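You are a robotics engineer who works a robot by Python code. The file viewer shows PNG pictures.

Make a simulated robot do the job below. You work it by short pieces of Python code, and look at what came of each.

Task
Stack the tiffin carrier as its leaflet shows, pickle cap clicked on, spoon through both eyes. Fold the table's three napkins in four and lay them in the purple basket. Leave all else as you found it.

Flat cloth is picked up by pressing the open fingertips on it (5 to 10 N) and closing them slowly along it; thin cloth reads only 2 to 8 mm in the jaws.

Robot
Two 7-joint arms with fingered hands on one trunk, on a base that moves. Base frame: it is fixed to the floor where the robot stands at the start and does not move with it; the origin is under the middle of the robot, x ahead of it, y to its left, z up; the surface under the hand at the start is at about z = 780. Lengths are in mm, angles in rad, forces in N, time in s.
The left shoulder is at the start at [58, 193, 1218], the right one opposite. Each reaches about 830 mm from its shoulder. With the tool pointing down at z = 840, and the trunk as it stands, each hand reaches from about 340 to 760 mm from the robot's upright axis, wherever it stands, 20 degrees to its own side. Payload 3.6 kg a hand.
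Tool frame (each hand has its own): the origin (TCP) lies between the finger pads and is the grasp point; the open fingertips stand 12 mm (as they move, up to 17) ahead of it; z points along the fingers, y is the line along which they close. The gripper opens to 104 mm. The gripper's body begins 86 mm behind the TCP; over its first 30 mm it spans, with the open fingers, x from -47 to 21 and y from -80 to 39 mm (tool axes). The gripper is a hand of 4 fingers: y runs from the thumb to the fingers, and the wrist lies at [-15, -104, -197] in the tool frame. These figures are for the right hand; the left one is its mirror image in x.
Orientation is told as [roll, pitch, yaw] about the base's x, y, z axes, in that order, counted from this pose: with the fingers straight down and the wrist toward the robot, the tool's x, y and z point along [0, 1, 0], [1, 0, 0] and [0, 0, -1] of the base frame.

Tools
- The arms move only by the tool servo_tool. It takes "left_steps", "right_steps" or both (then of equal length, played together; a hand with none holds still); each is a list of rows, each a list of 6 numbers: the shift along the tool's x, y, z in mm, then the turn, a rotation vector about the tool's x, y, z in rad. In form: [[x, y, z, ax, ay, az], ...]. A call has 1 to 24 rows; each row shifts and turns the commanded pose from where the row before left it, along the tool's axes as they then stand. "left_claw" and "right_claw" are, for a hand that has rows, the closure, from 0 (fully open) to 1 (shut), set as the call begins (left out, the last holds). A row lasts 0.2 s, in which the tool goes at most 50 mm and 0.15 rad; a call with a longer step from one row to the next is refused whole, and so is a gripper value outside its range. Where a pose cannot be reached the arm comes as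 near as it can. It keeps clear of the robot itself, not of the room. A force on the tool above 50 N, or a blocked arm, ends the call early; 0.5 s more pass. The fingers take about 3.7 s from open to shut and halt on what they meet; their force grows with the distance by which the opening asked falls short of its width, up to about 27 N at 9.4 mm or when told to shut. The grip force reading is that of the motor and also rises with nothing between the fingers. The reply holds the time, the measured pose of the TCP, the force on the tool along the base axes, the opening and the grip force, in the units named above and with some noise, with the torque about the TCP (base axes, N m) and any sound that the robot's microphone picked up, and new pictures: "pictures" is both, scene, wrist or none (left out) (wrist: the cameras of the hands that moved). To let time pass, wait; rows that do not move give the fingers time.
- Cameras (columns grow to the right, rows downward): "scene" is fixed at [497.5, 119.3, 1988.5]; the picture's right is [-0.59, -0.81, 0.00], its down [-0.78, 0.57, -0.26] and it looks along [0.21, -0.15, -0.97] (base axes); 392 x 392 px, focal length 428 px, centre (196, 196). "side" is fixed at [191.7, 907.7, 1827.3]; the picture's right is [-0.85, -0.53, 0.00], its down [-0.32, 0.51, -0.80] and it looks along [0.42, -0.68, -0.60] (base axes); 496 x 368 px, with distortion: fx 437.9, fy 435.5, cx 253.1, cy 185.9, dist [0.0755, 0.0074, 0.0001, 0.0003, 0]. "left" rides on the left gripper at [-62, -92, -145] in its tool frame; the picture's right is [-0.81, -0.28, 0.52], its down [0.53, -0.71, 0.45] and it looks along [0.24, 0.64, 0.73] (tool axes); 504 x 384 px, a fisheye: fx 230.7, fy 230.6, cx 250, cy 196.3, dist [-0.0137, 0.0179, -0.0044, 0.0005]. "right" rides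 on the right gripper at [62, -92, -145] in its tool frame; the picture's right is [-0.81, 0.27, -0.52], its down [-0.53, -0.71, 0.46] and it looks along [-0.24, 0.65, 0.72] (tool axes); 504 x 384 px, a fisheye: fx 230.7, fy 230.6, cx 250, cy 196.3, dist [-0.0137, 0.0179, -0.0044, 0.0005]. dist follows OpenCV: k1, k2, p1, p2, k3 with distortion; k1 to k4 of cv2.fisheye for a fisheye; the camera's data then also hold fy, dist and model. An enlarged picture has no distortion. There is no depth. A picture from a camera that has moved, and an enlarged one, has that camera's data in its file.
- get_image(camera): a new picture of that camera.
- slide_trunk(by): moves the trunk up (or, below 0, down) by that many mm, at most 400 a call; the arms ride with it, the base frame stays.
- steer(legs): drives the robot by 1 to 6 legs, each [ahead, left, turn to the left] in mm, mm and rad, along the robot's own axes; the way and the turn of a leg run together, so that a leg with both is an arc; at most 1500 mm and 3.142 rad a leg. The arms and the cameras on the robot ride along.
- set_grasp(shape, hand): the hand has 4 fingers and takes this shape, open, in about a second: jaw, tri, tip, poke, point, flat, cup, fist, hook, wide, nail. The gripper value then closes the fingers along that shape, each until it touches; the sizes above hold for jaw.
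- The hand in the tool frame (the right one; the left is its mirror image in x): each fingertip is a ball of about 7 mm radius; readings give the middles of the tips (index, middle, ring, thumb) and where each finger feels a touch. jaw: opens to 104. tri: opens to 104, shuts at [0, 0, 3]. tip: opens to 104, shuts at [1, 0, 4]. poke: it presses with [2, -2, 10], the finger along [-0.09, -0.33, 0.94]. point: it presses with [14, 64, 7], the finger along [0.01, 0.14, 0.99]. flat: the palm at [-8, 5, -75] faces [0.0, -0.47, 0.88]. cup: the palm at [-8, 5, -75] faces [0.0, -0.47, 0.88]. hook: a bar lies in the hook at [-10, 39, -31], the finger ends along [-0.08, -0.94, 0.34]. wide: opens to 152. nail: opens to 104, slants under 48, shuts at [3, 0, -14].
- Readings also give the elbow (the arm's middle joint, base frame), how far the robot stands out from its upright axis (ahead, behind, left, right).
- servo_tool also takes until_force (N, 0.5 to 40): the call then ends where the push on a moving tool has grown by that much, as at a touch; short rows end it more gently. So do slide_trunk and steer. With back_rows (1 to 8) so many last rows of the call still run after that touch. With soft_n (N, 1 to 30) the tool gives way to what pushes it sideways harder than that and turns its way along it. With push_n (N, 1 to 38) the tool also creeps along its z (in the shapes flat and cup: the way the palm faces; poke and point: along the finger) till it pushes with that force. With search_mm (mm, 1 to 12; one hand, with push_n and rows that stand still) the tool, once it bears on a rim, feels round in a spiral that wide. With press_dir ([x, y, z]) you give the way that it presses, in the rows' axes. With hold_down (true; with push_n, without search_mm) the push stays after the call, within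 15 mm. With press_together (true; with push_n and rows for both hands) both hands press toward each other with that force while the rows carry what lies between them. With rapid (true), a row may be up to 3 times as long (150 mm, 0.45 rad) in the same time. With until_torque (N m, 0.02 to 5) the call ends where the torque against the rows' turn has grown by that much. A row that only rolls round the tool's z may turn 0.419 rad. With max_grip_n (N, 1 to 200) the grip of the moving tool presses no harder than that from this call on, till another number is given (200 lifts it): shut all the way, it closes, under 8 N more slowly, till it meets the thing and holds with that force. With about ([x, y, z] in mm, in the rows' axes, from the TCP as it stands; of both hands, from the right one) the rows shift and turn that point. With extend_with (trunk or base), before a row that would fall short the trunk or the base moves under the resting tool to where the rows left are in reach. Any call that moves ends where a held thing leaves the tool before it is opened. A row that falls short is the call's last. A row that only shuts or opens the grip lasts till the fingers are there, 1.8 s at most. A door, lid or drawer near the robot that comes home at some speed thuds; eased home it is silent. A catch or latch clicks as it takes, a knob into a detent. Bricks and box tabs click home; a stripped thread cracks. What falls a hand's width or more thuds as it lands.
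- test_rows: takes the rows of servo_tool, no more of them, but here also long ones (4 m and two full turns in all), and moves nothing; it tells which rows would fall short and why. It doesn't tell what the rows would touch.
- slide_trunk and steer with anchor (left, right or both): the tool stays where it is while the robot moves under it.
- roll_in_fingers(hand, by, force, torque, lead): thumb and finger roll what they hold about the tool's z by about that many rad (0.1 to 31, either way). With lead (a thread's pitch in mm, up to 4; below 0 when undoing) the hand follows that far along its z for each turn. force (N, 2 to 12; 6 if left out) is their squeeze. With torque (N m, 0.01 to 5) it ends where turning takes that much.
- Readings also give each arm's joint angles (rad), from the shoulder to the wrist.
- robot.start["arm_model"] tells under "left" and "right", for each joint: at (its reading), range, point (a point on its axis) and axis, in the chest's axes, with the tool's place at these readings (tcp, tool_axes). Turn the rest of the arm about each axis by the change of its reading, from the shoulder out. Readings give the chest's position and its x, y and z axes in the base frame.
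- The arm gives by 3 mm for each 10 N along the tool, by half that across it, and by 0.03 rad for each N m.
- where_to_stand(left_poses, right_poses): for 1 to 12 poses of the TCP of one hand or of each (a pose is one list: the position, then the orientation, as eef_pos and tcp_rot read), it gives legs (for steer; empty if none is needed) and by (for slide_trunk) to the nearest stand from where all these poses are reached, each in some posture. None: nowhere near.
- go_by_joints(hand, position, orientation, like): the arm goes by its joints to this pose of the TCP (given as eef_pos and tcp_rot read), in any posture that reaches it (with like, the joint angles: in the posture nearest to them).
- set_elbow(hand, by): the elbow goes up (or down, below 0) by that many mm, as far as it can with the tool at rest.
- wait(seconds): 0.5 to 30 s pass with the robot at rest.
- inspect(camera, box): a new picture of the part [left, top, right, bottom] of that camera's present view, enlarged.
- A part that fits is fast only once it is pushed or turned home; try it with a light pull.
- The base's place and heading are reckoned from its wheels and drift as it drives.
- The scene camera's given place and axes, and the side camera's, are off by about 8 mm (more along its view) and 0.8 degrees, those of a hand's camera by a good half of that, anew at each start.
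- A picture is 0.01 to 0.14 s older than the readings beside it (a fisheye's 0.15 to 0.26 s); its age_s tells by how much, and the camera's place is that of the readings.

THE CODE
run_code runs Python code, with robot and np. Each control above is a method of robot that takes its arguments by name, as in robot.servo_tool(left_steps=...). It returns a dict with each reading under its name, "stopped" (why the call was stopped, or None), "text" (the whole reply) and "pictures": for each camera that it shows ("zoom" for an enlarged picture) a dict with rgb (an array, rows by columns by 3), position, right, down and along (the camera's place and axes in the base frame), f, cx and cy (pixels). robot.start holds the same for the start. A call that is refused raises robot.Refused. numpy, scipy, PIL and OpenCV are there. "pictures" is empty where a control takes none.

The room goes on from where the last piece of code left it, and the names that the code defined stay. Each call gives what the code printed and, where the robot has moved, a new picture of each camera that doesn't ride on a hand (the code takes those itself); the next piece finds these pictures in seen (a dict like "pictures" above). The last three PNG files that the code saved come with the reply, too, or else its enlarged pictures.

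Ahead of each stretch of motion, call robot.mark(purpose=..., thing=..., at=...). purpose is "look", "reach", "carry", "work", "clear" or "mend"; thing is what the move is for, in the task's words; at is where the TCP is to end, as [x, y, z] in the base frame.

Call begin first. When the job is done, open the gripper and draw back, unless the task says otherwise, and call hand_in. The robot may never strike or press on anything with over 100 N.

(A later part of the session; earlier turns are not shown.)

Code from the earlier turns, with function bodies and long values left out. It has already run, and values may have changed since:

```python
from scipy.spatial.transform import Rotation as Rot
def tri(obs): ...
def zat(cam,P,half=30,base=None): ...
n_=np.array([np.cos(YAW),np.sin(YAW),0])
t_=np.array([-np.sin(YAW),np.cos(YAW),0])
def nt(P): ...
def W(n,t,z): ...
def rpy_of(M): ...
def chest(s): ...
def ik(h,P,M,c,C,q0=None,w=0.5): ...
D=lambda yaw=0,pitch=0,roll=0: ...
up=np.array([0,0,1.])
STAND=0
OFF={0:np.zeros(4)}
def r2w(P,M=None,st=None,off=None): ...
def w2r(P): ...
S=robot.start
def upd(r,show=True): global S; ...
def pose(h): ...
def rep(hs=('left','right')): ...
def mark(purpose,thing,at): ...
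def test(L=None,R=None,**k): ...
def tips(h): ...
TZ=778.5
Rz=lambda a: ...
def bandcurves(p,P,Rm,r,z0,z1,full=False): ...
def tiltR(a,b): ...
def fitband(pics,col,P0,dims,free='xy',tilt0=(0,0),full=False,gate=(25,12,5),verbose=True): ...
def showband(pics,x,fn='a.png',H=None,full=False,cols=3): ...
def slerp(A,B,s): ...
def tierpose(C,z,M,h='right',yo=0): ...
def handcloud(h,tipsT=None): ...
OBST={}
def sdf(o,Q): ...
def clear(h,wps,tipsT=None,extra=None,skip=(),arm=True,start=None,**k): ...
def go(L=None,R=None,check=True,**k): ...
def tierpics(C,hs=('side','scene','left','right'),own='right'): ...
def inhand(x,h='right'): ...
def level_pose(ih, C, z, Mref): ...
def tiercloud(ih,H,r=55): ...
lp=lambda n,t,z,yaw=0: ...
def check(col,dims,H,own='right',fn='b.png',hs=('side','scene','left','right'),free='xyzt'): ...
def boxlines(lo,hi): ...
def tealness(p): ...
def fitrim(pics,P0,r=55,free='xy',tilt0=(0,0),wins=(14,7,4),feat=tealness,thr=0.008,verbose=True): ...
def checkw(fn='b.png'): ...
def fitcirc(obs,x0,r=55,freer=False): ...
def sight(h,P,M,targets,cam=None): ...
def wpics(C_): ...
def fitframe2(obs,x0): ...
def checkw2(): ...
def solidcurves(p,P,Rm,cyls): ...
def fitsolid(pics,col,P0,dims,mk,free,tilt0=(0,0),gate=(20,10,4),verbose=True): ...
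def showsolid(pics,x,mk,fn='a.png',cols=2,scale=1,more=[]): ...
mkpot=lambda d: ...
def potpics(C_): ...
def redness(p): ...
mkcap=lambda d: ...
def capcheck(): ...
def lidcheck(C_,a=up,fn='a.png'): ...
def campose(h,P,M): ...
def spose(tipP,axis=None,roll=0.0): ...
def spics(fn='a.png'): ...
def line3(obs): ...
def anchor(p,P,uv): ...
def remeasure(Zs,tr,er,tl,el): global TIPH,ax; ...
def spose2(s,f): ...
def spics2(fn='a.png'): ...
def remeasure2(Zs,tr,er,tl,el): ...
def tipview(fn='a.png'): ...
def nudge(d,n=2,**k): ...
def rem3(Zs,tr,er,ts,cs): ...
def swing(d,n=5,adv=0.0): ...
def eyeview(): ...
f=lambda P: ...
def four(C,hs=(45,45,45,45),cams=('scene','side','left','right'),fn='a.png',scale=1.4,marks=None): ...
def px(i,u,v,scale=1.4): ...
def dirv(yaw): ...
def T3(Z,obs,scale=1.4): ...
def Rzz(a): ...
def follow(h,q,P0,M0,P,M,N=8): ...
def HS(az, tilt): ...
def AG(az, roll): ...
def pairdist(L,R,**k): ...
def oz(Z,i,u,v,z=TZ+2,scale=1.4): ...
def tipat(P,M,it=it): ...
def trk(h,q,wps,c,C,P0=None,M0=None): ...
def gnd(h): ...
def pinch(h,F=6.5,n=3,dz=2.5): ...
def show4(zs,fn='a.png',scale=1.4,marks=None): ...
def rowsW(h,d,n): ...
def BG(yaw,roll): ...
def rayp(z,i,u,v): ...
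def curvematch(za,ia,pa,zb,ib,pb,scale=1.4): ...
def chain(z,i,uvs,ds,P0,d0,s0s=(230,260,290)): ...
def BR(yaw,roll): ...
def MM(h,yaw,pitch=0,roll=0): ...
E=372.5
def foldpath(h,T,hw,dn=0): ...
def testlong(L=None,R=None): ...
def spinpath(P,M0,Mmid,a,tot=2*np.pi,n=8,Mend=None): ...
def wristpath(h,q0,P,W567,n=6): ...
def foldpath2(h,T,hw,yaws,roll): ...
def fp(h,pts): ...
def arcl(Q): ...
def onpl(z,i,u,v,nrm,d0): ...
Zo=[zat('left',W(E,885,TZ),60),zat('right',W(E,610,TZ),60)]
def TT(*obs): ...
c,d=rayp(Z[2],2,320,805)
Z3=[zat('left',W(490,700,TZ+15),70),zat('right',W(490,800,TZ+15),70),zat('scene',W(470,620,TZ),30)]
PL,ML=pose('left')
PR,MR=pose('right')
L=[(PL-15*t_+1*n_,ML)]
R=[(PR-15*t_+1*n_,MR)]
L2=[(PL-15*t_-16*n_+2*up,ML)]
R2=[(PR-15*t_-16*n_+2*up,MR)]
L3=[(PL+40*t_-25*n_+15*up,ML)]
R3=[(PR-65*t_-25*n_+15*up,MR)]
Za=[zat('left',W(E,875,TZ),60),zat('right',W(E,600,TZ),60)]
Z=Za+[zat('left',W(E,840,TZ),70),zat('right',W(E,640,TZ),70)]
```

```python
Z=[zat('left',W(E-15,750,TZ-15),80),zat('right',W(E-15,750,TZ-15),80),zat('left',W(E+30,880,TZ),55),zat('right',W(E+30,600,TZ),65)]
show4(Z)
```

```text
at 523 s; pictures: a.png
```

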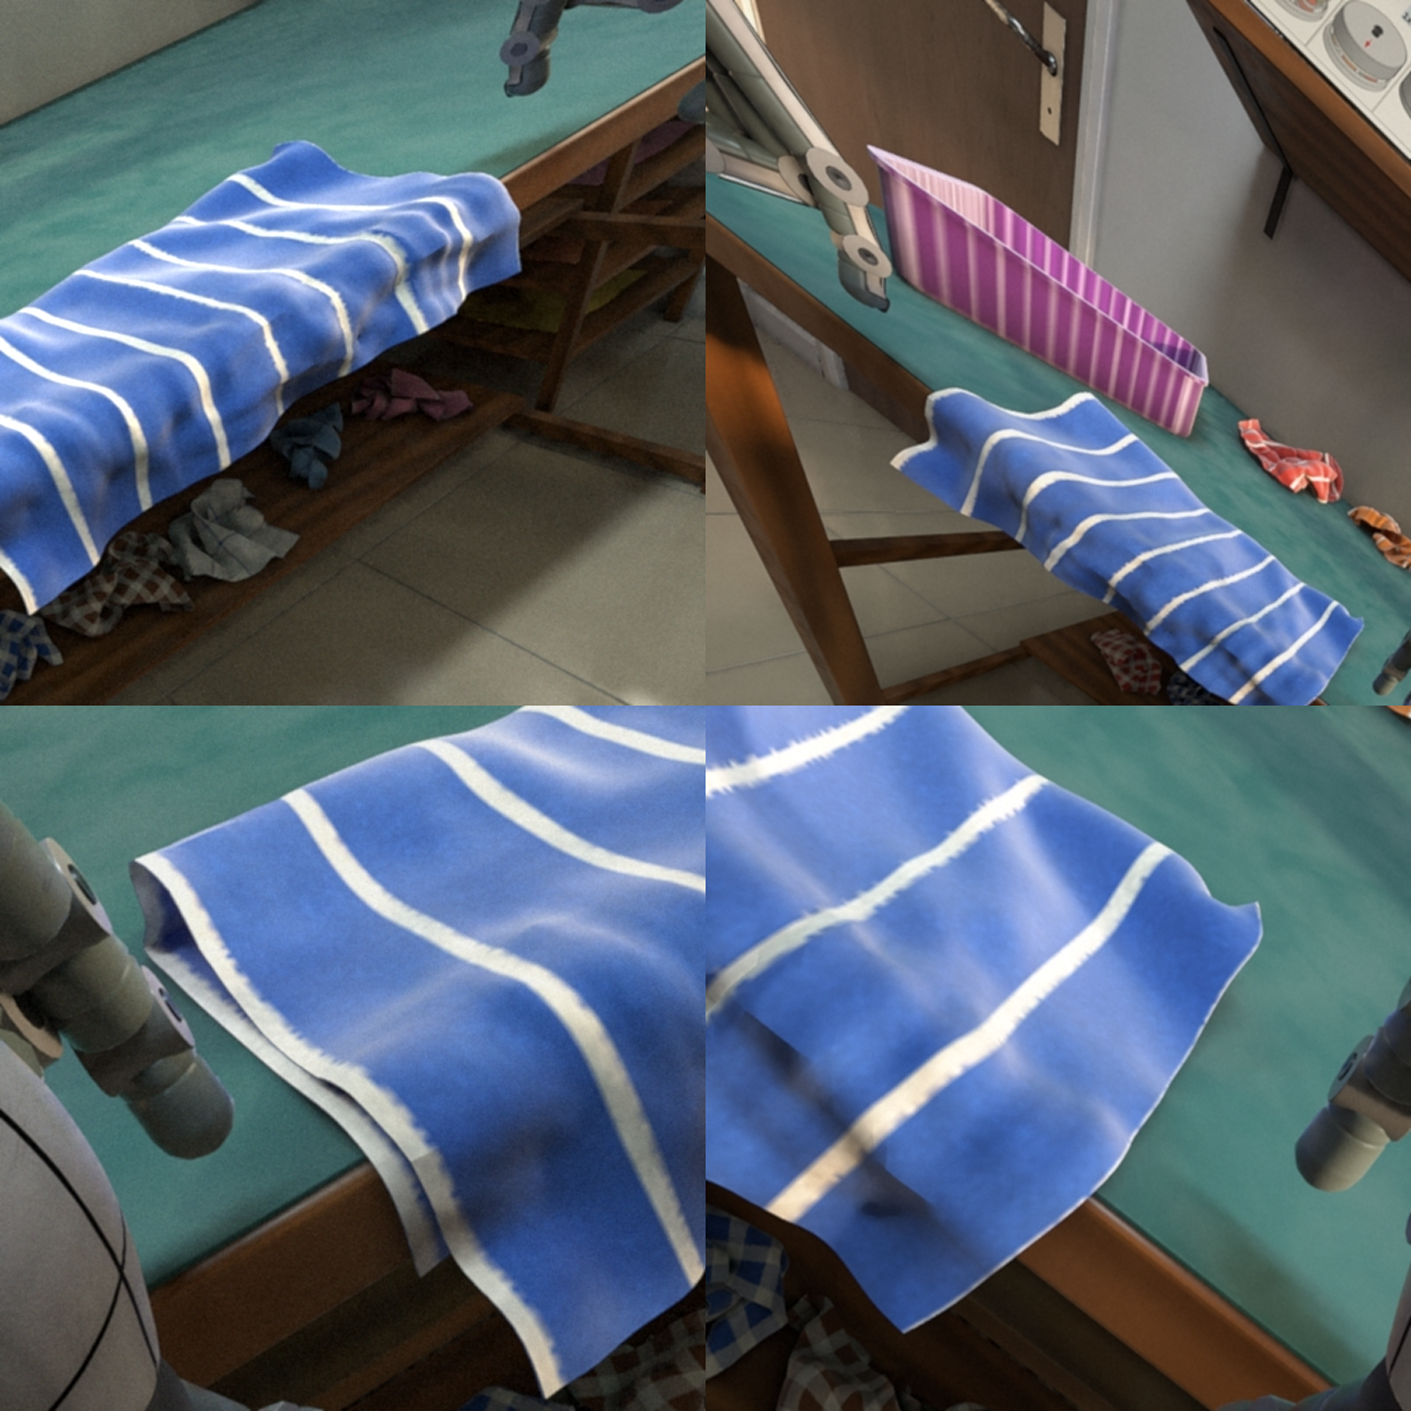

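```python
print('top edge'); TT((Z[2],2,547,1398),(Z[1],1,892,463)); TT((Z[0],0,97,562),(Z[1],1,966,513)); TT((Z[0],0,146,508),(Z[1],1,1023,534)); TT((Z[0],0,225,467),(Z[1],1,1050,568)); TT((Z[0],0,343,374),(Z[1],1,1150,633)); TT((Z[0],0,423,332),(Z[1],1,1184,672));  TT((Z[0],0,521,271),(Z[3],3,905,1332))
print('fold'); TT((Z[2],2,135,862),(Z[1],1,1090,394)); TT((Z[2],2,293,793),(Z[1],1,1136,437)); TT((Z[2],2,425,742),(Z[1],1,1177,476)); TT((Z[0],0,76,272),(Z[1],1,1241,534)); TT((Z[0],0,233,176),(Z[3],3,1163,848)); TT((Z[0],0,280,147),(Z[3],3,1257,903))
print('low corner',[nt(onpl(Z[2],2,420,1276,n_,x)) for x in (353,356,359)], nt(oz(Z,2,150,950)), nt(oz(Z,2,368,1158)))
```

```text
top edge
[340.5 885.3 736.4] [0.7, 0.7]
[349.2 845.5 729.8] [0.5, 0.5]
[356.4 812.6 736.4] [1.6, 1.6]
[346.9 775.8 739.9] [0.1, 0.1]
[351.3 699.4 744.1] [0.1, 0.1]
[341.9 661.  747.5] [1.4, 1.4]
[343.8 591.3 744.9] [0.4, 0.4]
fold
[458.2 890.9 808. ] [0.9, 0.9]
[465.1 849.5 801.1] [0.8, 0.8]
[473.9 810.6 792.3] [0.3, 0.3]
[481.  736.9 786.3] [2.0, 2.0]
[476.5 621.2 796. ] [0.7, 0.7]
[469.7 592.3 802.8] [0.6, 0.6]
low corner [array([353. , 895.6, 766.9]), array([356. , 894.7, 763.7]), array([359. , 893.8, 760.5])] [471.9 893.4 780.5] [370.1 891.7 780.5]
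at 523 s; pictures: none, as the robot has not moved
```

```python
MLs=D(-0.2,-0.05,-0.1); MRs=D(0.3,-0.05,0.0)
L=[(W(385,880,835),D(-0.2,-0.2,-0.2)),(W(428,845,822),MLs),(W(430,843,800),MLs)]
R=[(W(390,595,835),D(0.25,-0.2,0)),(W(433,635,822),MRs),(W(435,637,800),MRs)]
test(L,R,v=25)
testlong(L+[(W(455,843,791),MLs),(W(450,860,900),MLs)],R+[(W(455,637,791),MRs)])
```

```text
8 rows left hand would fall short: row 5, 6, 7 (row 5: joint 5, 7 at its end (1 is at the shoulder); short by 24.0 mm and 0.07 rad; another posture of the arm reaches the last pose; with extend_with the robot looks for a place from which the rows are in reach)
left fingertips at the last pose, as now bent (base frame): [[587.0, 753.0, 797.0], [559.0, 779.0, 845.0], [562.0, 795.0, 853.0], [532.0, 774.0, 795.0]]
right fingertips at the last pose, as now bent (base frame): [[561.0, 563.0, 798.0], [526.0, 549.0, 847.0], [525.0, 533.0, 856.0], [502.0, 555.0, 796.0]]
Traceback (most recent call last):
  File "code263", line 5, in <module>
    testlong(L+[(W(455,843,791),MLs),(W(450,860,900),MLs)],R+[(W(455,637,791),MRs)])
    ~~~~~~~~^^^^^^^^^^^^^^^^^^^^^^^^^^^^^^^^^^^^^^^^^^^^^^^^^^^^^^^^^^^^^^^^^^^^^^^^
  File "code234", line 11, in testlong
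    print(robot.test_rows(**a)['text'].split('\n')[0])
          ~~~~~~~~~~~~~~~^^^^^
Refused: give rows for one hand, or as many for the one as for the other
at 523 s; pictures: scene, side
```

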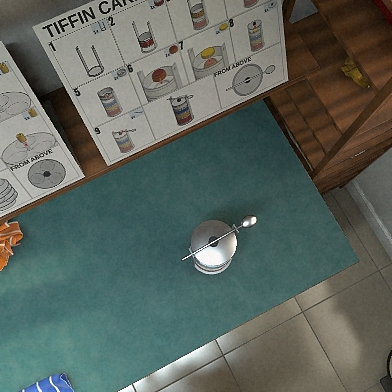

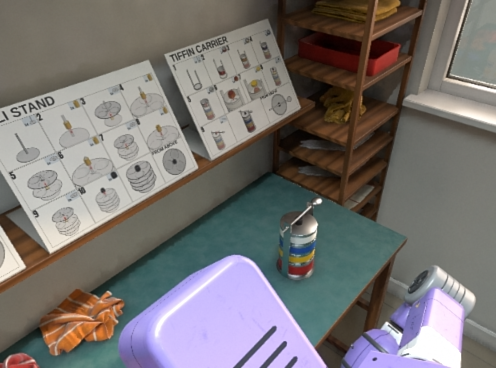

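```python
def gbj(h,P,M,like=None):
    o=OFF[STAND]; Rz=Rot.from_euler('z',o[3]).as_matrix()
    kw=dict(hand=h,position=[float(x) for x in w2r(P)],orientation=[float(x) for x in rpy_of(Rz.T@M)])
    if like is not None: kw['like']=[float(x) for x in like]
    upd(robot.go_by_joints(**kw),False); rep([h])
MLs=D(-0.6,-0.05,0); MRs=D(0.6,-0.05,0.0)
c_,C_=r2w(*chest(S))
ql=ik('left',W(420,855,930),MLs,c_,C_,[1.7,0.9,-1.8,2.1,0.6,-0.7,0.9])[0]; print(ql.round(2))
L=[(W(370,920,935),pose('left')[1])]; R=[(W(385,590,850),D(0.4,-0.15,0))]
test(L,R)
mark('mend','blue napkin',W(420,855,930))
go(L,R,lc=1.0,rc=1.0,max_grip_n=10)
gbj('left',W(420,855,930),MLs,ql)
```

```text
[ 1.8  1.  -1.8  2.4  0.6 -1.   1.1]
5 rows left hand would fall short: row 4, 5 (row 4: joint 4 at its end (1 is at the shoulder); short by 29.0 mm and 0.0 rad; the last pose is in reach with the trunk moved by 50.0 mm; with extend_with the robot looks for a place from which the rows are in reach)
left fingertips at the last pose, as now bent (base frame): [[541.0, 837.0, 940.0], [509.0, 877.0, 974.0], [512.0, 895.0, 977.0], [489.0, 860.0, 923.0]]
right fingertips at the last pose, as now bent (base frame): [[503.0, 528.0, 850.0], [465.0, 510.0, 896.0], [465.0, 493.0, 904.0], [446.0, 514.0, 842.0]]
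Traceback (most recent call last):
  File "code264", line 12, in <module>
    go(L,R,lc=1.0,rc=1.0,max_grip_n=10)
    ~~^^^^^^^^^^^^^^^^^^^^^^^^^^^^^^^^^
  File "code27", line 44, in go
    if 'every row is in reach' not in tx: raise RuntimeError(tx)
                                          ^^^^^^^^^^^^^^^^^^^^^^
RuntimeError: left hand would fall short: row 4, 5 (row 4: joint 4 at its end (1 is at the shoulder); short by 29.0 mm and 0.0 rad; the last pose is in reach with the trunk moved by 50.0 mm; with extend_with the robot looks for a place from which the rows are in reach)
left fingertips at the last pose, as now bent (base frame): [[541.0, 837.0, 940.0], [509.0, 877.0, 974.0], [512.0, 895.0, 977.0], [489.0, 860.0, 923.0]]
right fingertips at the last pose, as now bent (base frame): [[503.0, 528.0, 850.0], [465.0, 510.0, 896.0], [465.0, 493.0, 904.0], [446.0, 514.0, 842.0]]
at 523 s; pictures: scene, side
```

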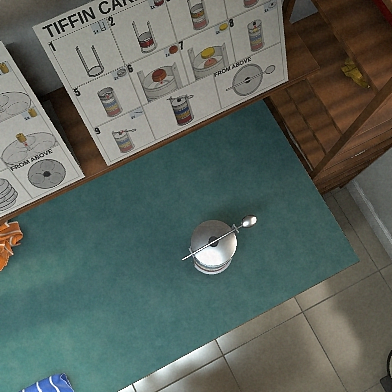

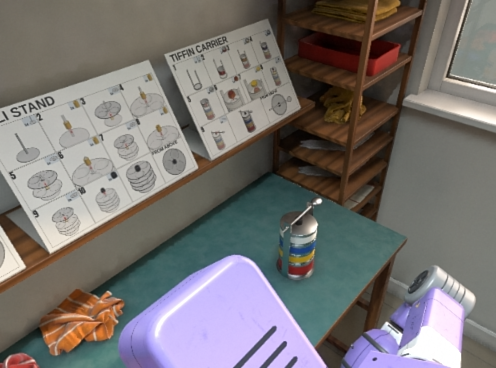

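```python
L=[(W(435,920,925),D(-0.1,-0.25,-0.3))]
test(L,R)
go(L,R,lc=1.0,rc=1.0,max_grip_n=10)
gbj('left',W(435,850,915),MLs,ql)
```

```text
6 rows every row is in reach
left fingertips at the last pose, as now bent (base frame): [[606.0, 830.0, 928.0], [571.0, 864.0, 965.0], [572.0, 882.0, 968.0], [551.0, 845.0, 915.0]]
right fingertips at the last pose, as now bent (base frame): [[503.0, 528.0, 851.0], [465.0, 510.0, 896.0], [465.0, 493.0, 904.0], [446.0, 514.0, 842.0]]
left nt [434.1 919.8 925.2] rpy [-0.304, -0.244, -0.107] F [-0.1  0.4 -0.1] T [-0.05, 0.0, -0.05] open 5.0 g 0.0 q [0.28, 0.64, -0.15, 2.42, -2.65, 1.14, -2.54] el [  88.5 1154.2  965. ]
right nt [384.6 589.7 850.1] rpy [-0.002, -0.161, 0.399] F [-0.2 -0.   0.3] T [-0.01, 0.0, -0.02] open 0.0 g 1.0 q [1.65, 1.3, -2.07, 2.38, -0.06, -0.77, 1.45] el [ 173.6  290.2 1171. ]
t 525.1 stopped: None [("left joints allow a turn about the tool's z of", [0.524, -0.175]), ("right joints allow a turn about the tool's z of", [1.745, -0.698])]
left nt [434.4 850.1 914.6] rpy [-0.002, -0.047, -0.597] F [ 0.2 -0.4  0.2] T [0.05, 0.02, 0.01] open 0.0 g 3.3 q [1.7, 0.93, -1.69, 2.3, 0.63, -0.99, 1.02] el [ 291.9 1200.1 1157. ]
t 529.5 stopped: None []
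at 530 s; pictures: scene, side
```

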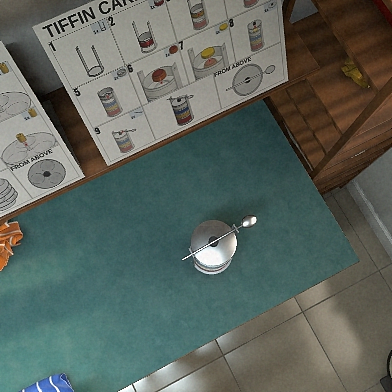

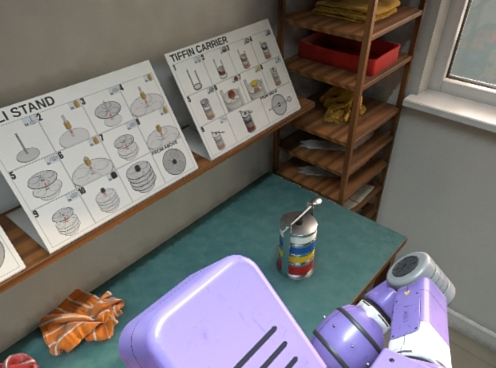

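```python
MLs=D(-0.5,0.18,0); MRs=D(0.5,0.18,0.0)
L=[(W(428,848,830),MLs),(W(428,848,796),MLs)]; R=[(W(432,634,822),MRs),(W(433,635,796),MRs)]
mark('work','blue napkin',W(450,848,792))
go(L,R,v=25,show=False)
upd(robot.servo_tool(left_steps=[[0]*6]*3,right_steps=[[0]*6]*3,push_n=3),False); rep(); print(nt(tips('left')[[0,3]].T[:,0]),nt(tips('right')[0]))
```

```text
left nt [428.8 848.3 793.8] rpy [-0.002, 0.178, -0.507] F [-0.  -0.4  0.5] T [0.05, 0.0, 0.03] open 0.0 g 10.1 q [1.53, 0.73, -1.77, 1.99, 0.62, -1.0, 1.05] el [ 315.2 1153.1 1105. ]
right nt [432.4 634.9 793. ] rpy [0.004, 0.183, 0.499] F [0.2 0.1 0.3] T [-0.03, 0.04, 0.01] open 0.0 g 10.2 q [1.84, 0.84, -2.16, 2.0, 0.64, -0.73, 1.15] el [ 298.7  365.7 1172. ]
t 532.7 stopped: None [('left_mean force', [-0.05, -0.58, 0.55]), ('right_mean force', [0.15, 0.04, 0.43]), ("left joints allow a turn about the tool's z of", [0.698, -2.269]), ("right joints allow a turn about the tool's z of", [2.269, -0.349])]
[425.1 845.5 791.4] [432.6 637.1 788.8]
at 533 s; pictures: scene, side
```

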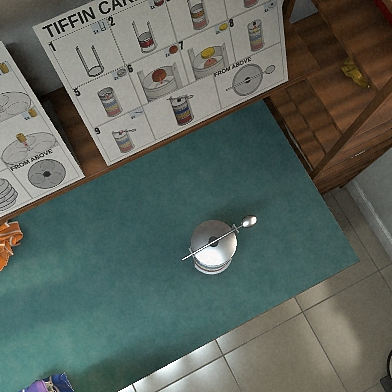

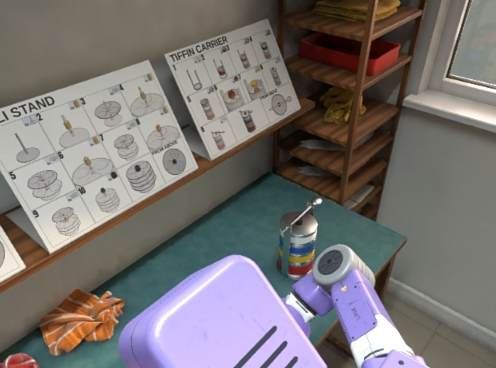

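```python
for k in range(3):
    upd(robot.servo_tool(left_steps=[[0]*6]*4,right_steps=[[0]*6]*4,push_n=3.5),False)
    f=[S[h+'_wrist_force'][2] for h in ('left','right')]; print(f,nt(pose('left')[0]),nt(pose('right')[0]))
    if min(f)>2.2: break
Za=[zat('left',W(E+10,870,TZ),60),zat('right',W(E+10,615,TZ),60)]
if min(f)>2.2:
    upd(robot.servo_tool(left_steps=rowsW('left',22*n_,6),right_steps=rowsW('right',17*n_,6),push_n=3.5),False); rep()
Z=Za+[zat('left',W(E+10,870,TZ),60),zat('right',W(E+10,615,TZ),60)]
show4(Z)
```

```text
[2.4, 3.0] [428.3 848.5 789.7] [432.4 634.9 791.9]
left nt [448.5 848.4 790. ] rpy [-0.002, 0.178, -0.508] F [-1.7 -0.6  3. ] T [0.08, -0.02, 0.04] open 0.0 g 9.8 q [1.54, 0.7, -1.76, 1.9, 0.67, -0.96, 1.0] el [ 320.2 1146.7 1105. ]
right nt [447.5 634.4 790.9] rpy [0.005, 0.185, 0.499] F [-2.6 -0.3  4.1] T [-0.01, 0.05, 0.01] open 0.0 g 9.7 q [1.84, 0.81, -2.16, 1.94, 0.7, -0.7, 1.11] el [ 303.9  371.6 1173. ]
t 537.9 stopped: None [("left joints allow a turn about the tool's z of", [0.524, -2.443]), ("right joints allow a turn about the tool's z of", [2.443, -0.349])]
at 538 s; pictures: scene, side, a.png
```

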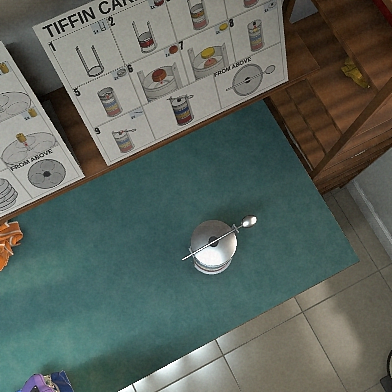

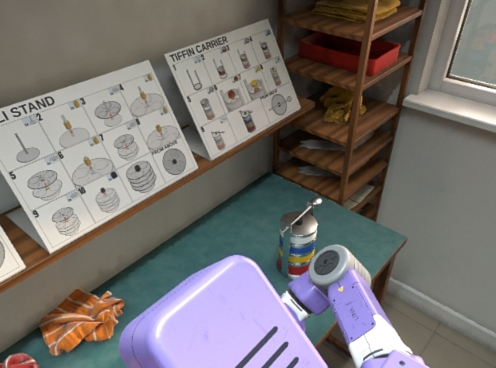

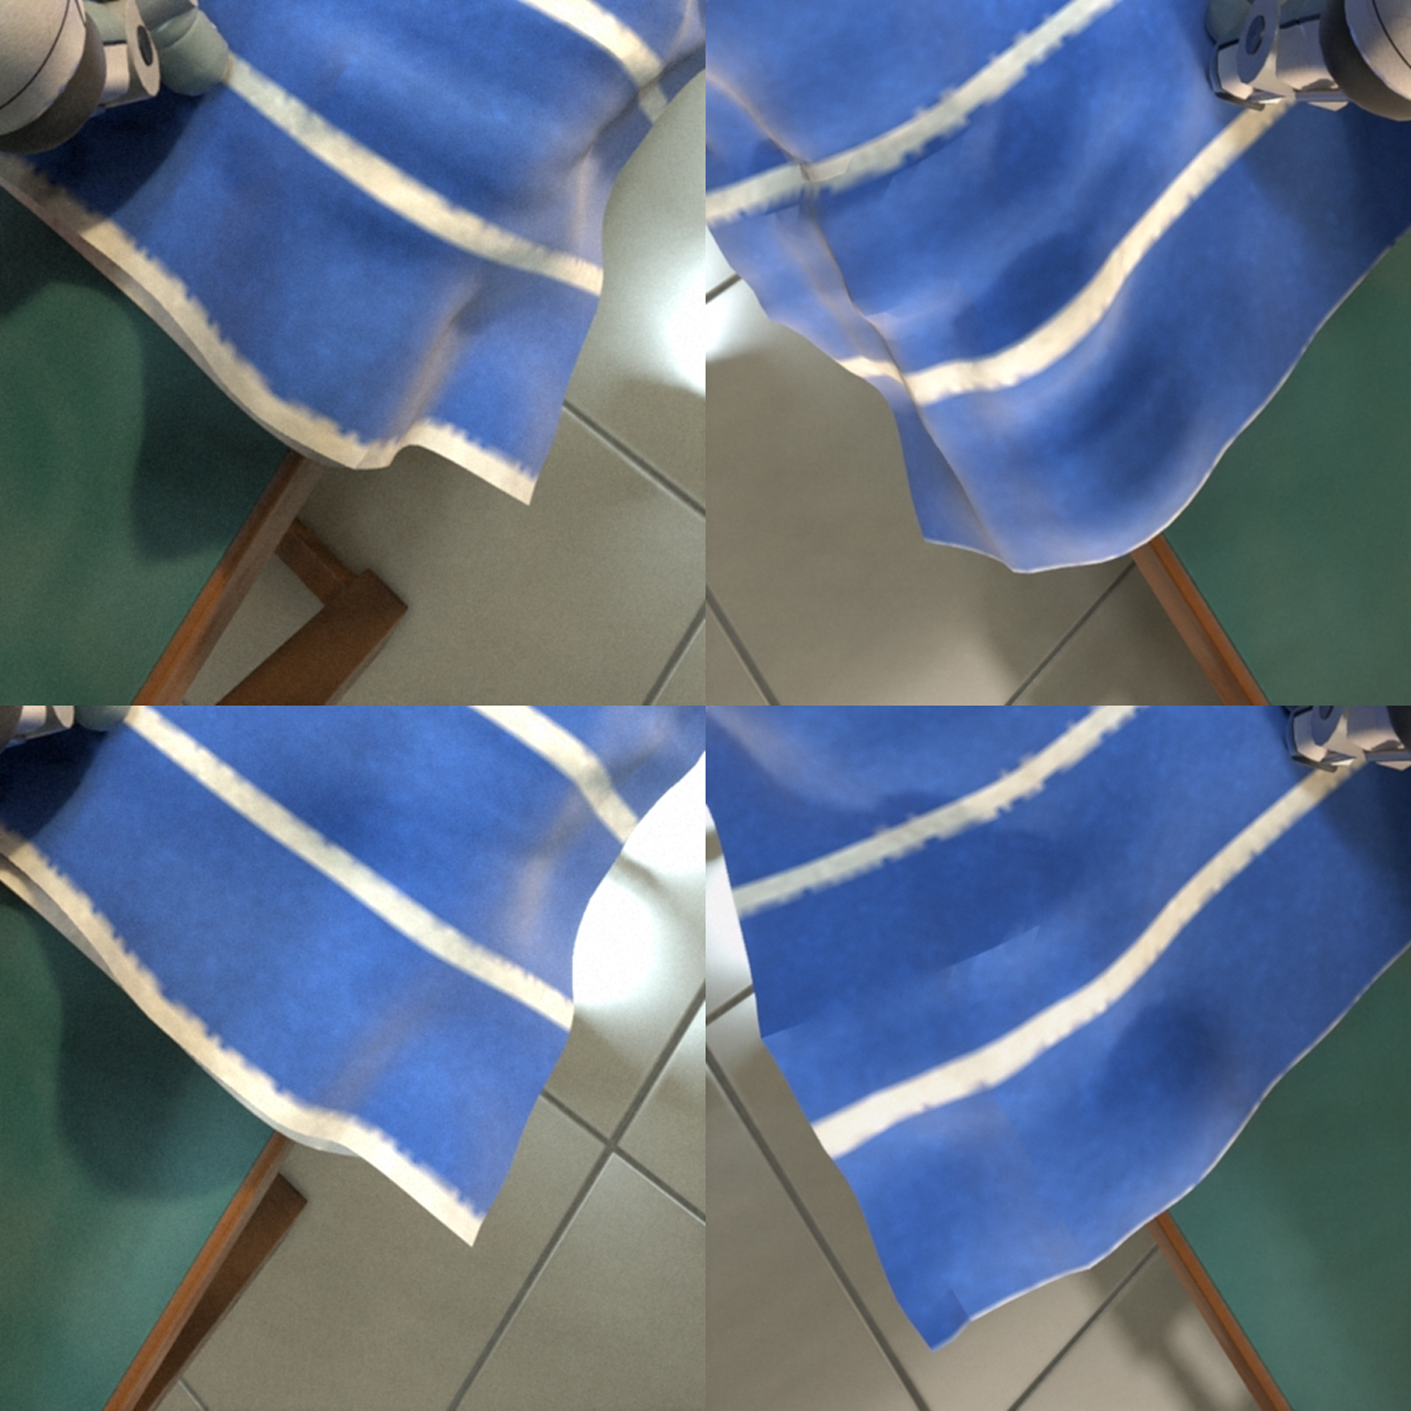

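```python
Z2=[zat('left',W(E-25,620,TZ),45),zat('right',W(E-25,860,TZ),45),zat('left',W(E+30,750,TZ),90),zat('right',W(E+30,750,TZ),90)]
show4(Z2)
```

```text
at 541 s; pictures: a.png
```

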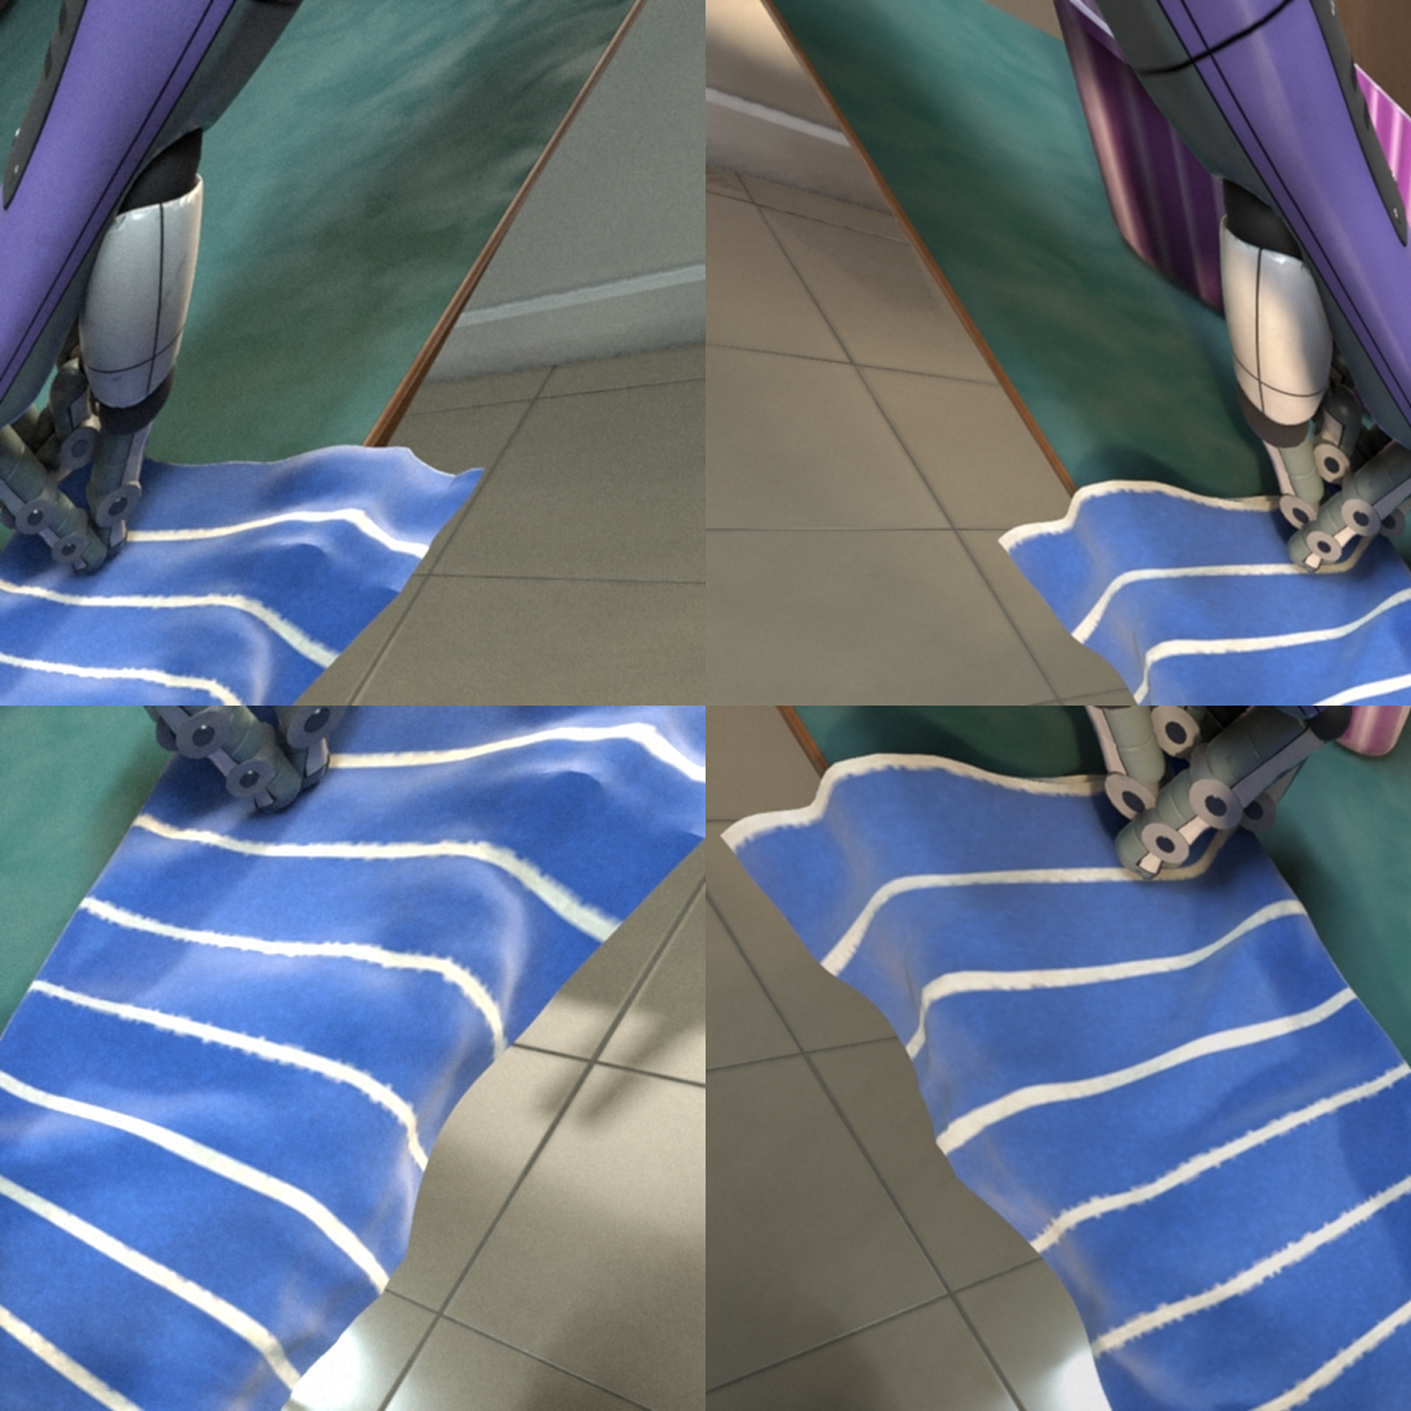

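```python
TT((Z[2],2,472,1245),(Z2[1],1,999,541)); TT((Z[2],2,572,1015),(Z2[1],1,1075,638))
TT((Z[3],3,933,1350),(Z2[0],0,485,468)); TT((Z[3],3,822,1142),(Z2[0],0,424,553))
TT((Z2[2],2,385,1285),(Z2[3],3,943,1148));TT((Z2[2],2,422,1165),(Z2[3],3,1038,1248))
print('fold'); TT((Z2[2],2,82,903),(Z2[3],3,1411,1180)); TT((Z2[2],2,33,986),(Z2[3],3,1408,1070))
```

```text
[339.1 890.4 760.8] [1.1, 1.1]
[343.2 849.6 751.3] [1.1, 1.1]
[336.2 593.3 784.1] [0.4, 0.4]
[337.9 626.3 782. ] [0.7, 0.7]
[344.4 776.9 757.1] [0.5, 0.5]
[351.7 737.3 754.4] [0.7, 0.7]
fold
[476.4 699.3 789.5] [13.0, 13.0]
[487.8 736.3 792.3] [1.0, 1.0]
at 541 s; pictures: none, as the robot has not moved
```

```python
upd(robot.servo_tool(left_steps=rowsW('left',7*n_,2),right_steps=rowsW('right',3*n_,2),push_n=3.5),False)
Ms=D(-1.35,-0.85,0); th=np.array([0,-32,3.])
Ppre=W(356,930,757)-Ms@th; print(nt(Ppre))
PL,ML=pose('left'); PR,MR=pose('right')
L=[(PL+35*up,ML),(W(385,900,840),D(-0.95,-0.3,0)),(W(345,915,810),D(-1.3,-0.75,0)),(Ppre,Ms)]
Mc=D(1.57,0.025,0)
R=[(PR+35*up,MR),(W(470,720,865),D(1.1,0.1,0)),(W(478,835,850),Mc)]
clear('left',L,v=30); clear('right',R,v=30); test(L,R,v=30); pairdist(L,R,v=30)
```

```text
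[360.1 911.6 783. ]
left 14 rows; clearances {'table': (0, 13, 24)} max q4 2.19 ikerr 0.0
right 12 rows; clearances {'table': (10, 0, 0)} max q4 1.99 ikerr 0.0
14 rows every row is in reach
left fingertips at the last pose, as now bent (base frame): [[500.0, 846.0, 776.0], [510.0, 888.0, 819.0], [526.0, 895.0, 822.0], [510.0, 841.0, 782.0]]
right fingertips at the last pose, as now bent (base frame): [[605.0, 747.0, 845.0], [616.0, 744.0, 907.0], [632.0, 740.0, 914.0], [611.0, 740.0, 844.0]]
[214, 214, 213, 210, 209, 208, 209, 207, 199, 189, 180, 173, 160, 155]
at 544 s; pictures: scene, side
```

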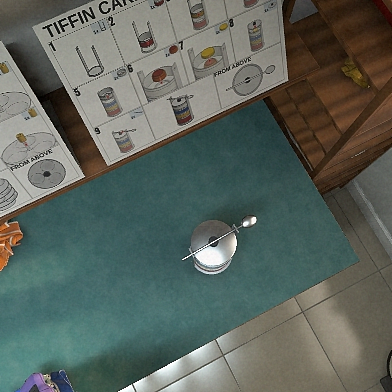

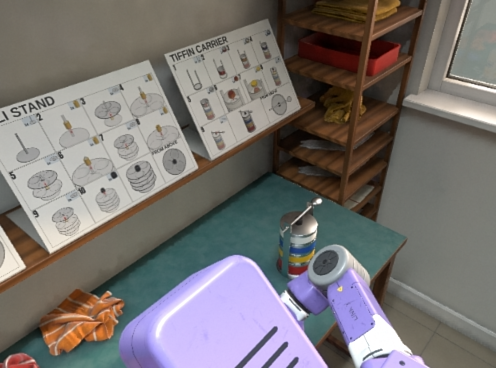

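```python
to=[[0,31,3],[8.6,-4.4,-47],[24,-6.6,-55],[0,-32,3]]
Ppre=W(352,932,757)-Ms@th
L[-1]=(Ppre,Ms)
clear('left',L[1:],tipsT=to,start=L[0],v=30)
mark('clear','blue napkin',L[0][0])
go(L[:1],R[:1],v=30,show=False)
mark('reach','blue napkin',Ppre)
go(L[1:],R[1:],lc=1-50/104,rc=1-36/104,v=30,hold=1)
Z=[zat('left',W(360,885,770),45),zat('right',W(360,885,770),45),zat('left',W(470,880,790),45),zat('right',W(470,870,790),55)]
show4(Z); print(S['left_fingertips'],nt(tips('left')[3]),nt(tips('left')[0]))
```

```text
left 13 rows; clearances {'table': (12, 12, 24)} max q4 2.19 ikerr 0.0
left nt [355.5 912.9 782.8] rpy [0.002, -0.85, -1.353] F [ 1.2  1.1 -0.3] T [-0.07, 0.06, -0.21] open 48.8 g 0.0 q [0.85, 1.03, -1.38, 1.47, 0.05, 0.95, 0.58] el [ 176.4 1222.1 1055. ]
right nt [477.7 835.  848.9] rpy [0.0, 0.024, 1.57] F [0.2 0.  0.3] T [-0.03, 0.02, 0.01] open 35.5 g 0.0 q [1.85, 0.35, -1.95, 1.51, 1.85, -0.59, -0.62] el [ 376.8  497.9 1170. ]
t 548.6 stopped: None [("left joints allow a turn about the tool's z of", [3.665, -1.222]), ("right joints allow a turn about the tool's z of", [0.175, -1.571])]
[[0.7, 32.5, 5.2], [9.3, -3.9, -47.1], [25.0, -6.7, -55.6], [1.2, -33.3, 3.3]] [352.4 932.2 755.6] [361.7 888.3 803.8]
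at 549 s; pictures: scene, side, a.png
```

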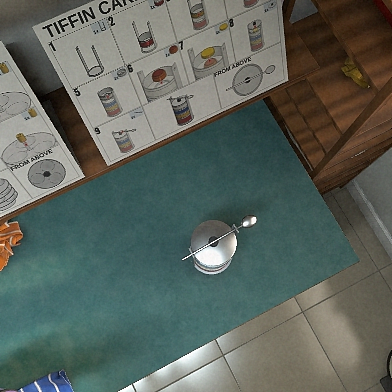

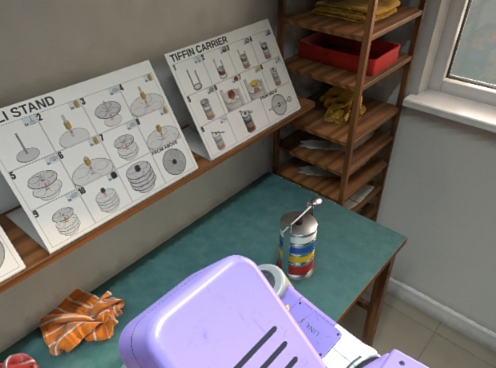

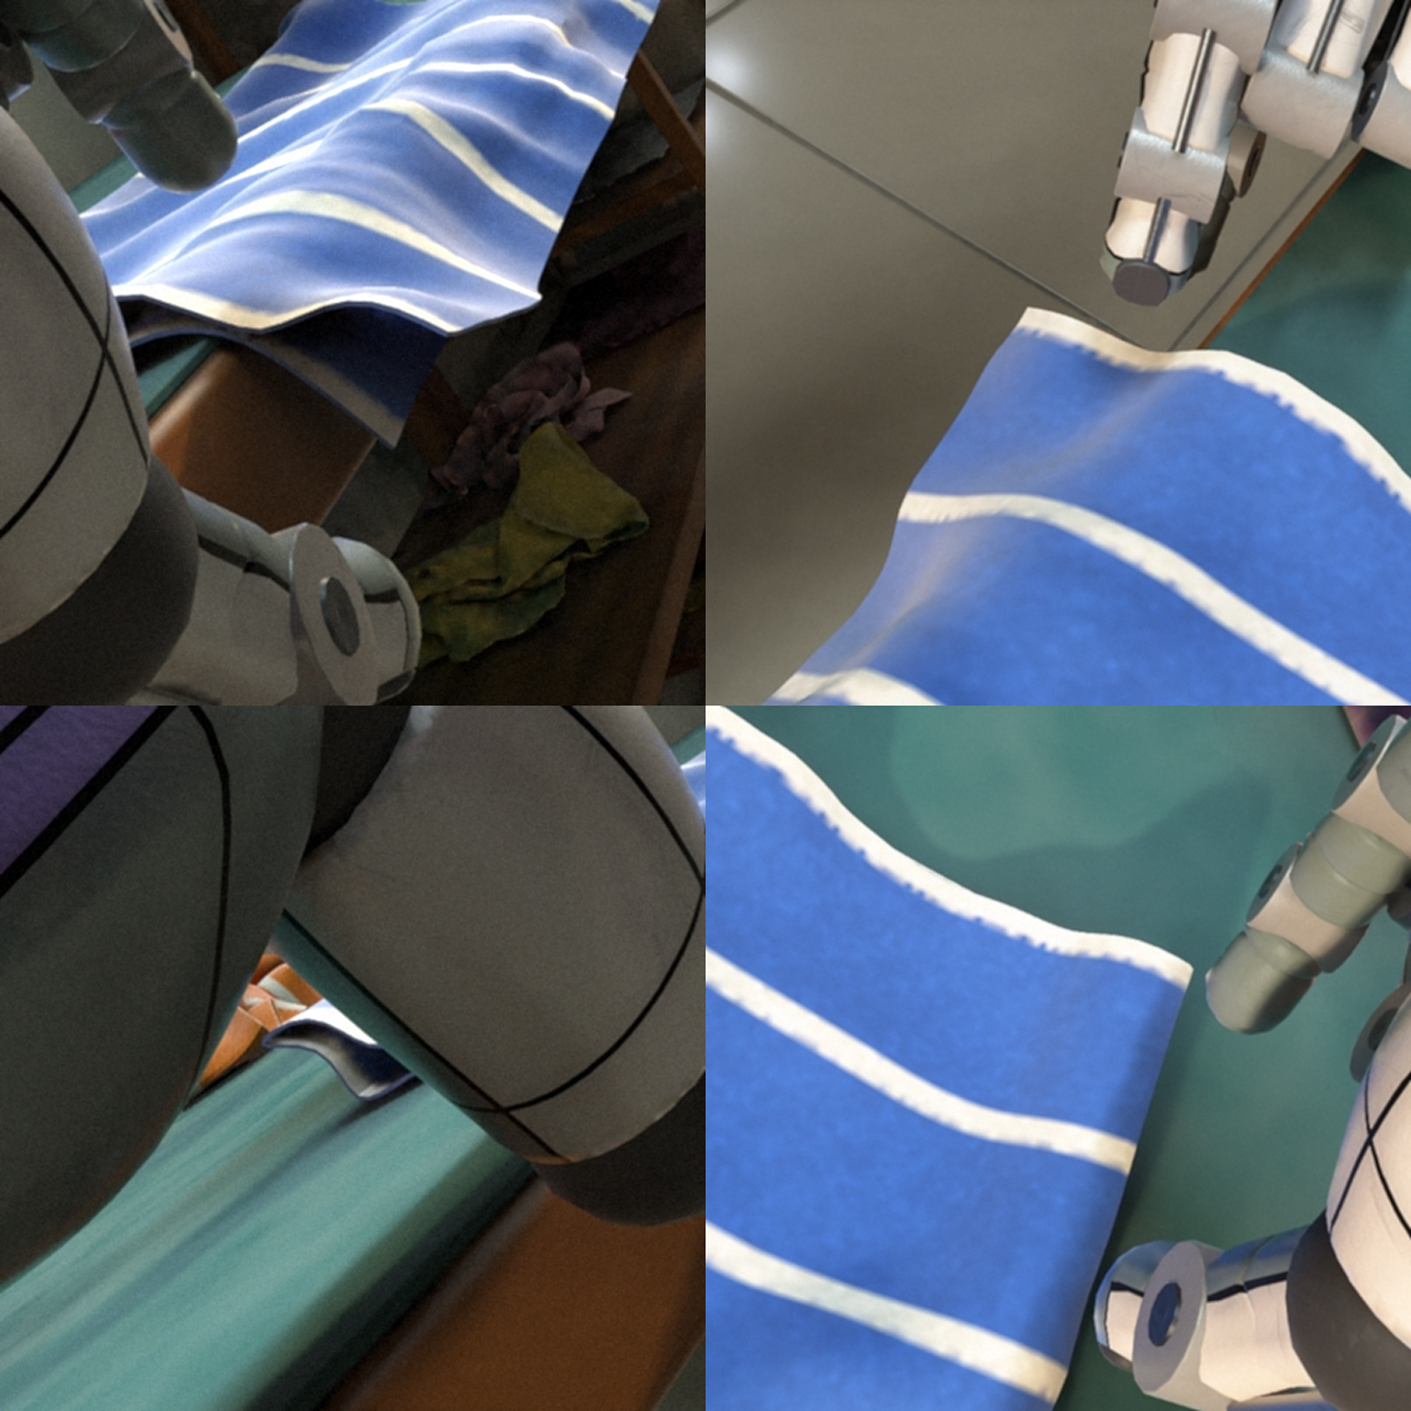

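```python
TT((Z[0],0,450,333),(Z[1],1,1029,307))
for uv in [(395,445),(340,400),(280,360),(215,338)]: print(nt(onpl(Z[0],0,*uv,t_,892)))
print('table edge',[nt(onpl(Z[0],0,u,v,n_,371)) for u,v in [(215,350),(160,410),(375,440),(325,522)]])
Cl=TT((Z[2],2,265,1043),(Z[3],3,1192,970)); print(nt(oz(Z,3,1133,1160,z=797)),nt(oz(Z,3,1062,1390,z=795)))
print(nt(onpl(Z[2],2,365,1098,t_,893)),nt(onpl(Z[2],2,300,1020,t_,893)))
print(nt(Z[0]['position']))
```

```text
[342.5 891.9 765.7] [0.5, 0.5]
[358.  892.  756.2]
[361.1 892.  764.4]
[365.3 892.  772.4]
[371.7 892.  778.9]
table edge [array([371. , 894.5, 778. ]), array([371. , 911.6, 777.9]), array([371. , 873.3, 752.4]), array([371. , 895.1, 752. ])]
[485.2 892.2 798.6] [0.5, 0.5]
[486.9 851.2 797. ] [489.3 811.2 795. ]
[471.2 893.  781.7] [474.  893.  799.1]
[ 253.  1075.2  811.3]
at 549 s; pictures: none, as the robot has not moved
```

```python
Ms=D(-1.3,-1.05,0); th=np.array([1,-37,3.])
def thp(n,t,z,M=None): M=Ms if M is None else M; return (W(n,t,z)-M@th,M)
L=[thp(358,922,743),thp(366,895,739),thp(368,873,739)]
R=[(W(483,862,820),Mc),(W(483,862,797),Mc)]
to=[[0.7,36,5],[9.3,-3.9,-47],[25,-6.7,-55.6],[1,-37,3]]
clear('left',L,tipsT=to,v=15); test(L,R,v=15)
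OBST['table']=('box',[E-1,-261,752],[992,1253,778.5]); clear('left',L,tipsT=to,v=15)
print([nt(L[-1][0]+Ms@np.array(p)).round().tolist() for p in ([0,36,5],[0,-44,-18],[0,-50,-50],[0,-55,-95],[15,-104,-197],[40,20,-60],[47,30,-85])])
```

```text
left 7 rows; clearances {'table': (-9, 6, 43)} max q4 1.44 ikerr 0.0
7 rows every row is in reach
left fingertips at the last pose, as now bent (base frame): [[508.0, 767.0, 797.0], [510.0, 831.0, 792.0], [525.0, 842.0, 794.0], [505.0, 802.0, 742.0]]
right fingertips at the last pose, as now bent (base frame): [[621.0, 798.0, 792.0], [625.0, 769.0, 844.0], [640.0, 763.0, 853.0], [612.0, 747.0, 795.0]]
left 7 rows; clearances {'table': (-10, 6, 43)} max q4 1.44 ikerr 0.0
[[377.0, 836.0, 801.0], [361.0, 894.0, 743.0], [353.0, 923.0, 754.0], [342.0, 963.0, 772.0], [326.0, 1076.0, 780.0], [399.0, 909.0, 820.0], [401.0, 927.0, 841.0]]
at 549 s; pictures: scene, side
```

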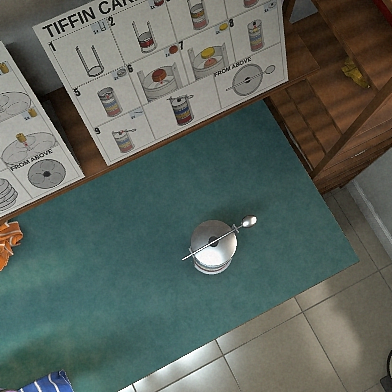

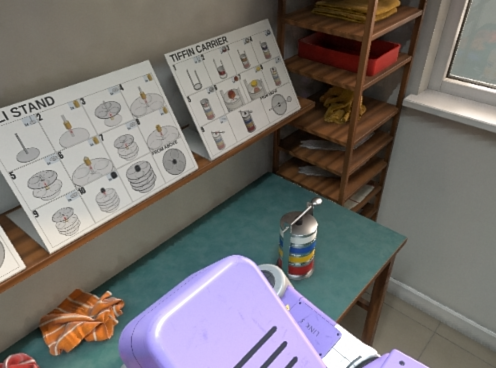

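```python
Ms=D(-1.13,-1.02,0)
L=[thp(358,922,743),thp(367,895,739),thp(369,873,739)]
clear('left',L,tipsT=to,v=15); test(L,R,v=15)
print([nt(L[-1][0]+Ms@np.array(p)).round().tolist() for p in ([0,36,5],[0,-44,-18],[0,-50,-50],[0,-55,-95],[15,-104,-197],[40,20,-60],[47,30,-85])])
mark('reach','blue napkin',R[-1][0])
go(L,R,lc=1-56/104,rc=1-32/104,v=15,hold=1,until_force=6)
Z=[zat('left',W(360,885,760),45),zat('right',W(360,885,770),45),zat('left',W(470,880,790),45),zat('right',W(480,865,790),55)]
show4(Z); print(S['left_fingertips'],nt(tips('left')[3]),nt(tips('left')[0]))
```

```text
left 8 rows; clearances {'table': (2, 7, 26)} max q4 1.46 ikerr 0.0
8 rows every row is in reach
left fingertips at the last pose, as now bent (base frame): [[515.0, 767.0, 796.0], [507.0, 830.0, 793.0], [519.0, 843.0, 795.0], [506.0, 801.0, 742.0]]
right fingertips at the last pose, as now bent (base frame): [[621.0, 798.0, 792.0], [625.0, 769.0, 844.0], [640.0, 763.0, 853.0], [612.0, 747.0, 795.0]]
[[385.0, 836.0, 800.0], [359.0, 892.0, 744.0], [346.0, 920.0, 756.0], [328.0, 957.0, 775.0], [294.0, 1065.0, 787.0], [394.0, 911.0, 821.0], [394.0, 929.0, 842.0]]
left nt [375.1 857.7 772.2] rpy [0.002, -1.017, -1.128] F [ 0.8  1.2 -0.4] T [-0.08, 0.0, -0.21] open 56.0 g 0.1 q [0.66, 0.85, -1.23, 1.42, 0.27, 0.92, 0.32] el [ 157.6 1185.9 1002. ]
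right nt [483.  862.2 796.6] rpy [0.0, 0.024, 1.57] F [0.  0.  0.6] T [-0.03, 0.0, 0.0] open 31.2 g 0.1 q [1.71, 0.23, -1.92, 1.31, 1.84, -0.58, -0.71] el [ 375.3  535.1 1127. ]
t 552.0 stopped: None [("left joints allow a turn about the tool's z of", [3.491, -1.222]), ("right joints allow a turn about the tool's z of", [0.0, -0.873])]
[[-0.5, 34.5, 5.5], [9.3, -3.9, -47.1], [25.0, -6.7, -55.6], [0.4, -36.5, 3.6]] [368.5 872.5 739.3] [384.4 836.9 798.7]
at 552 s; pictures: scene, side, a.png
```

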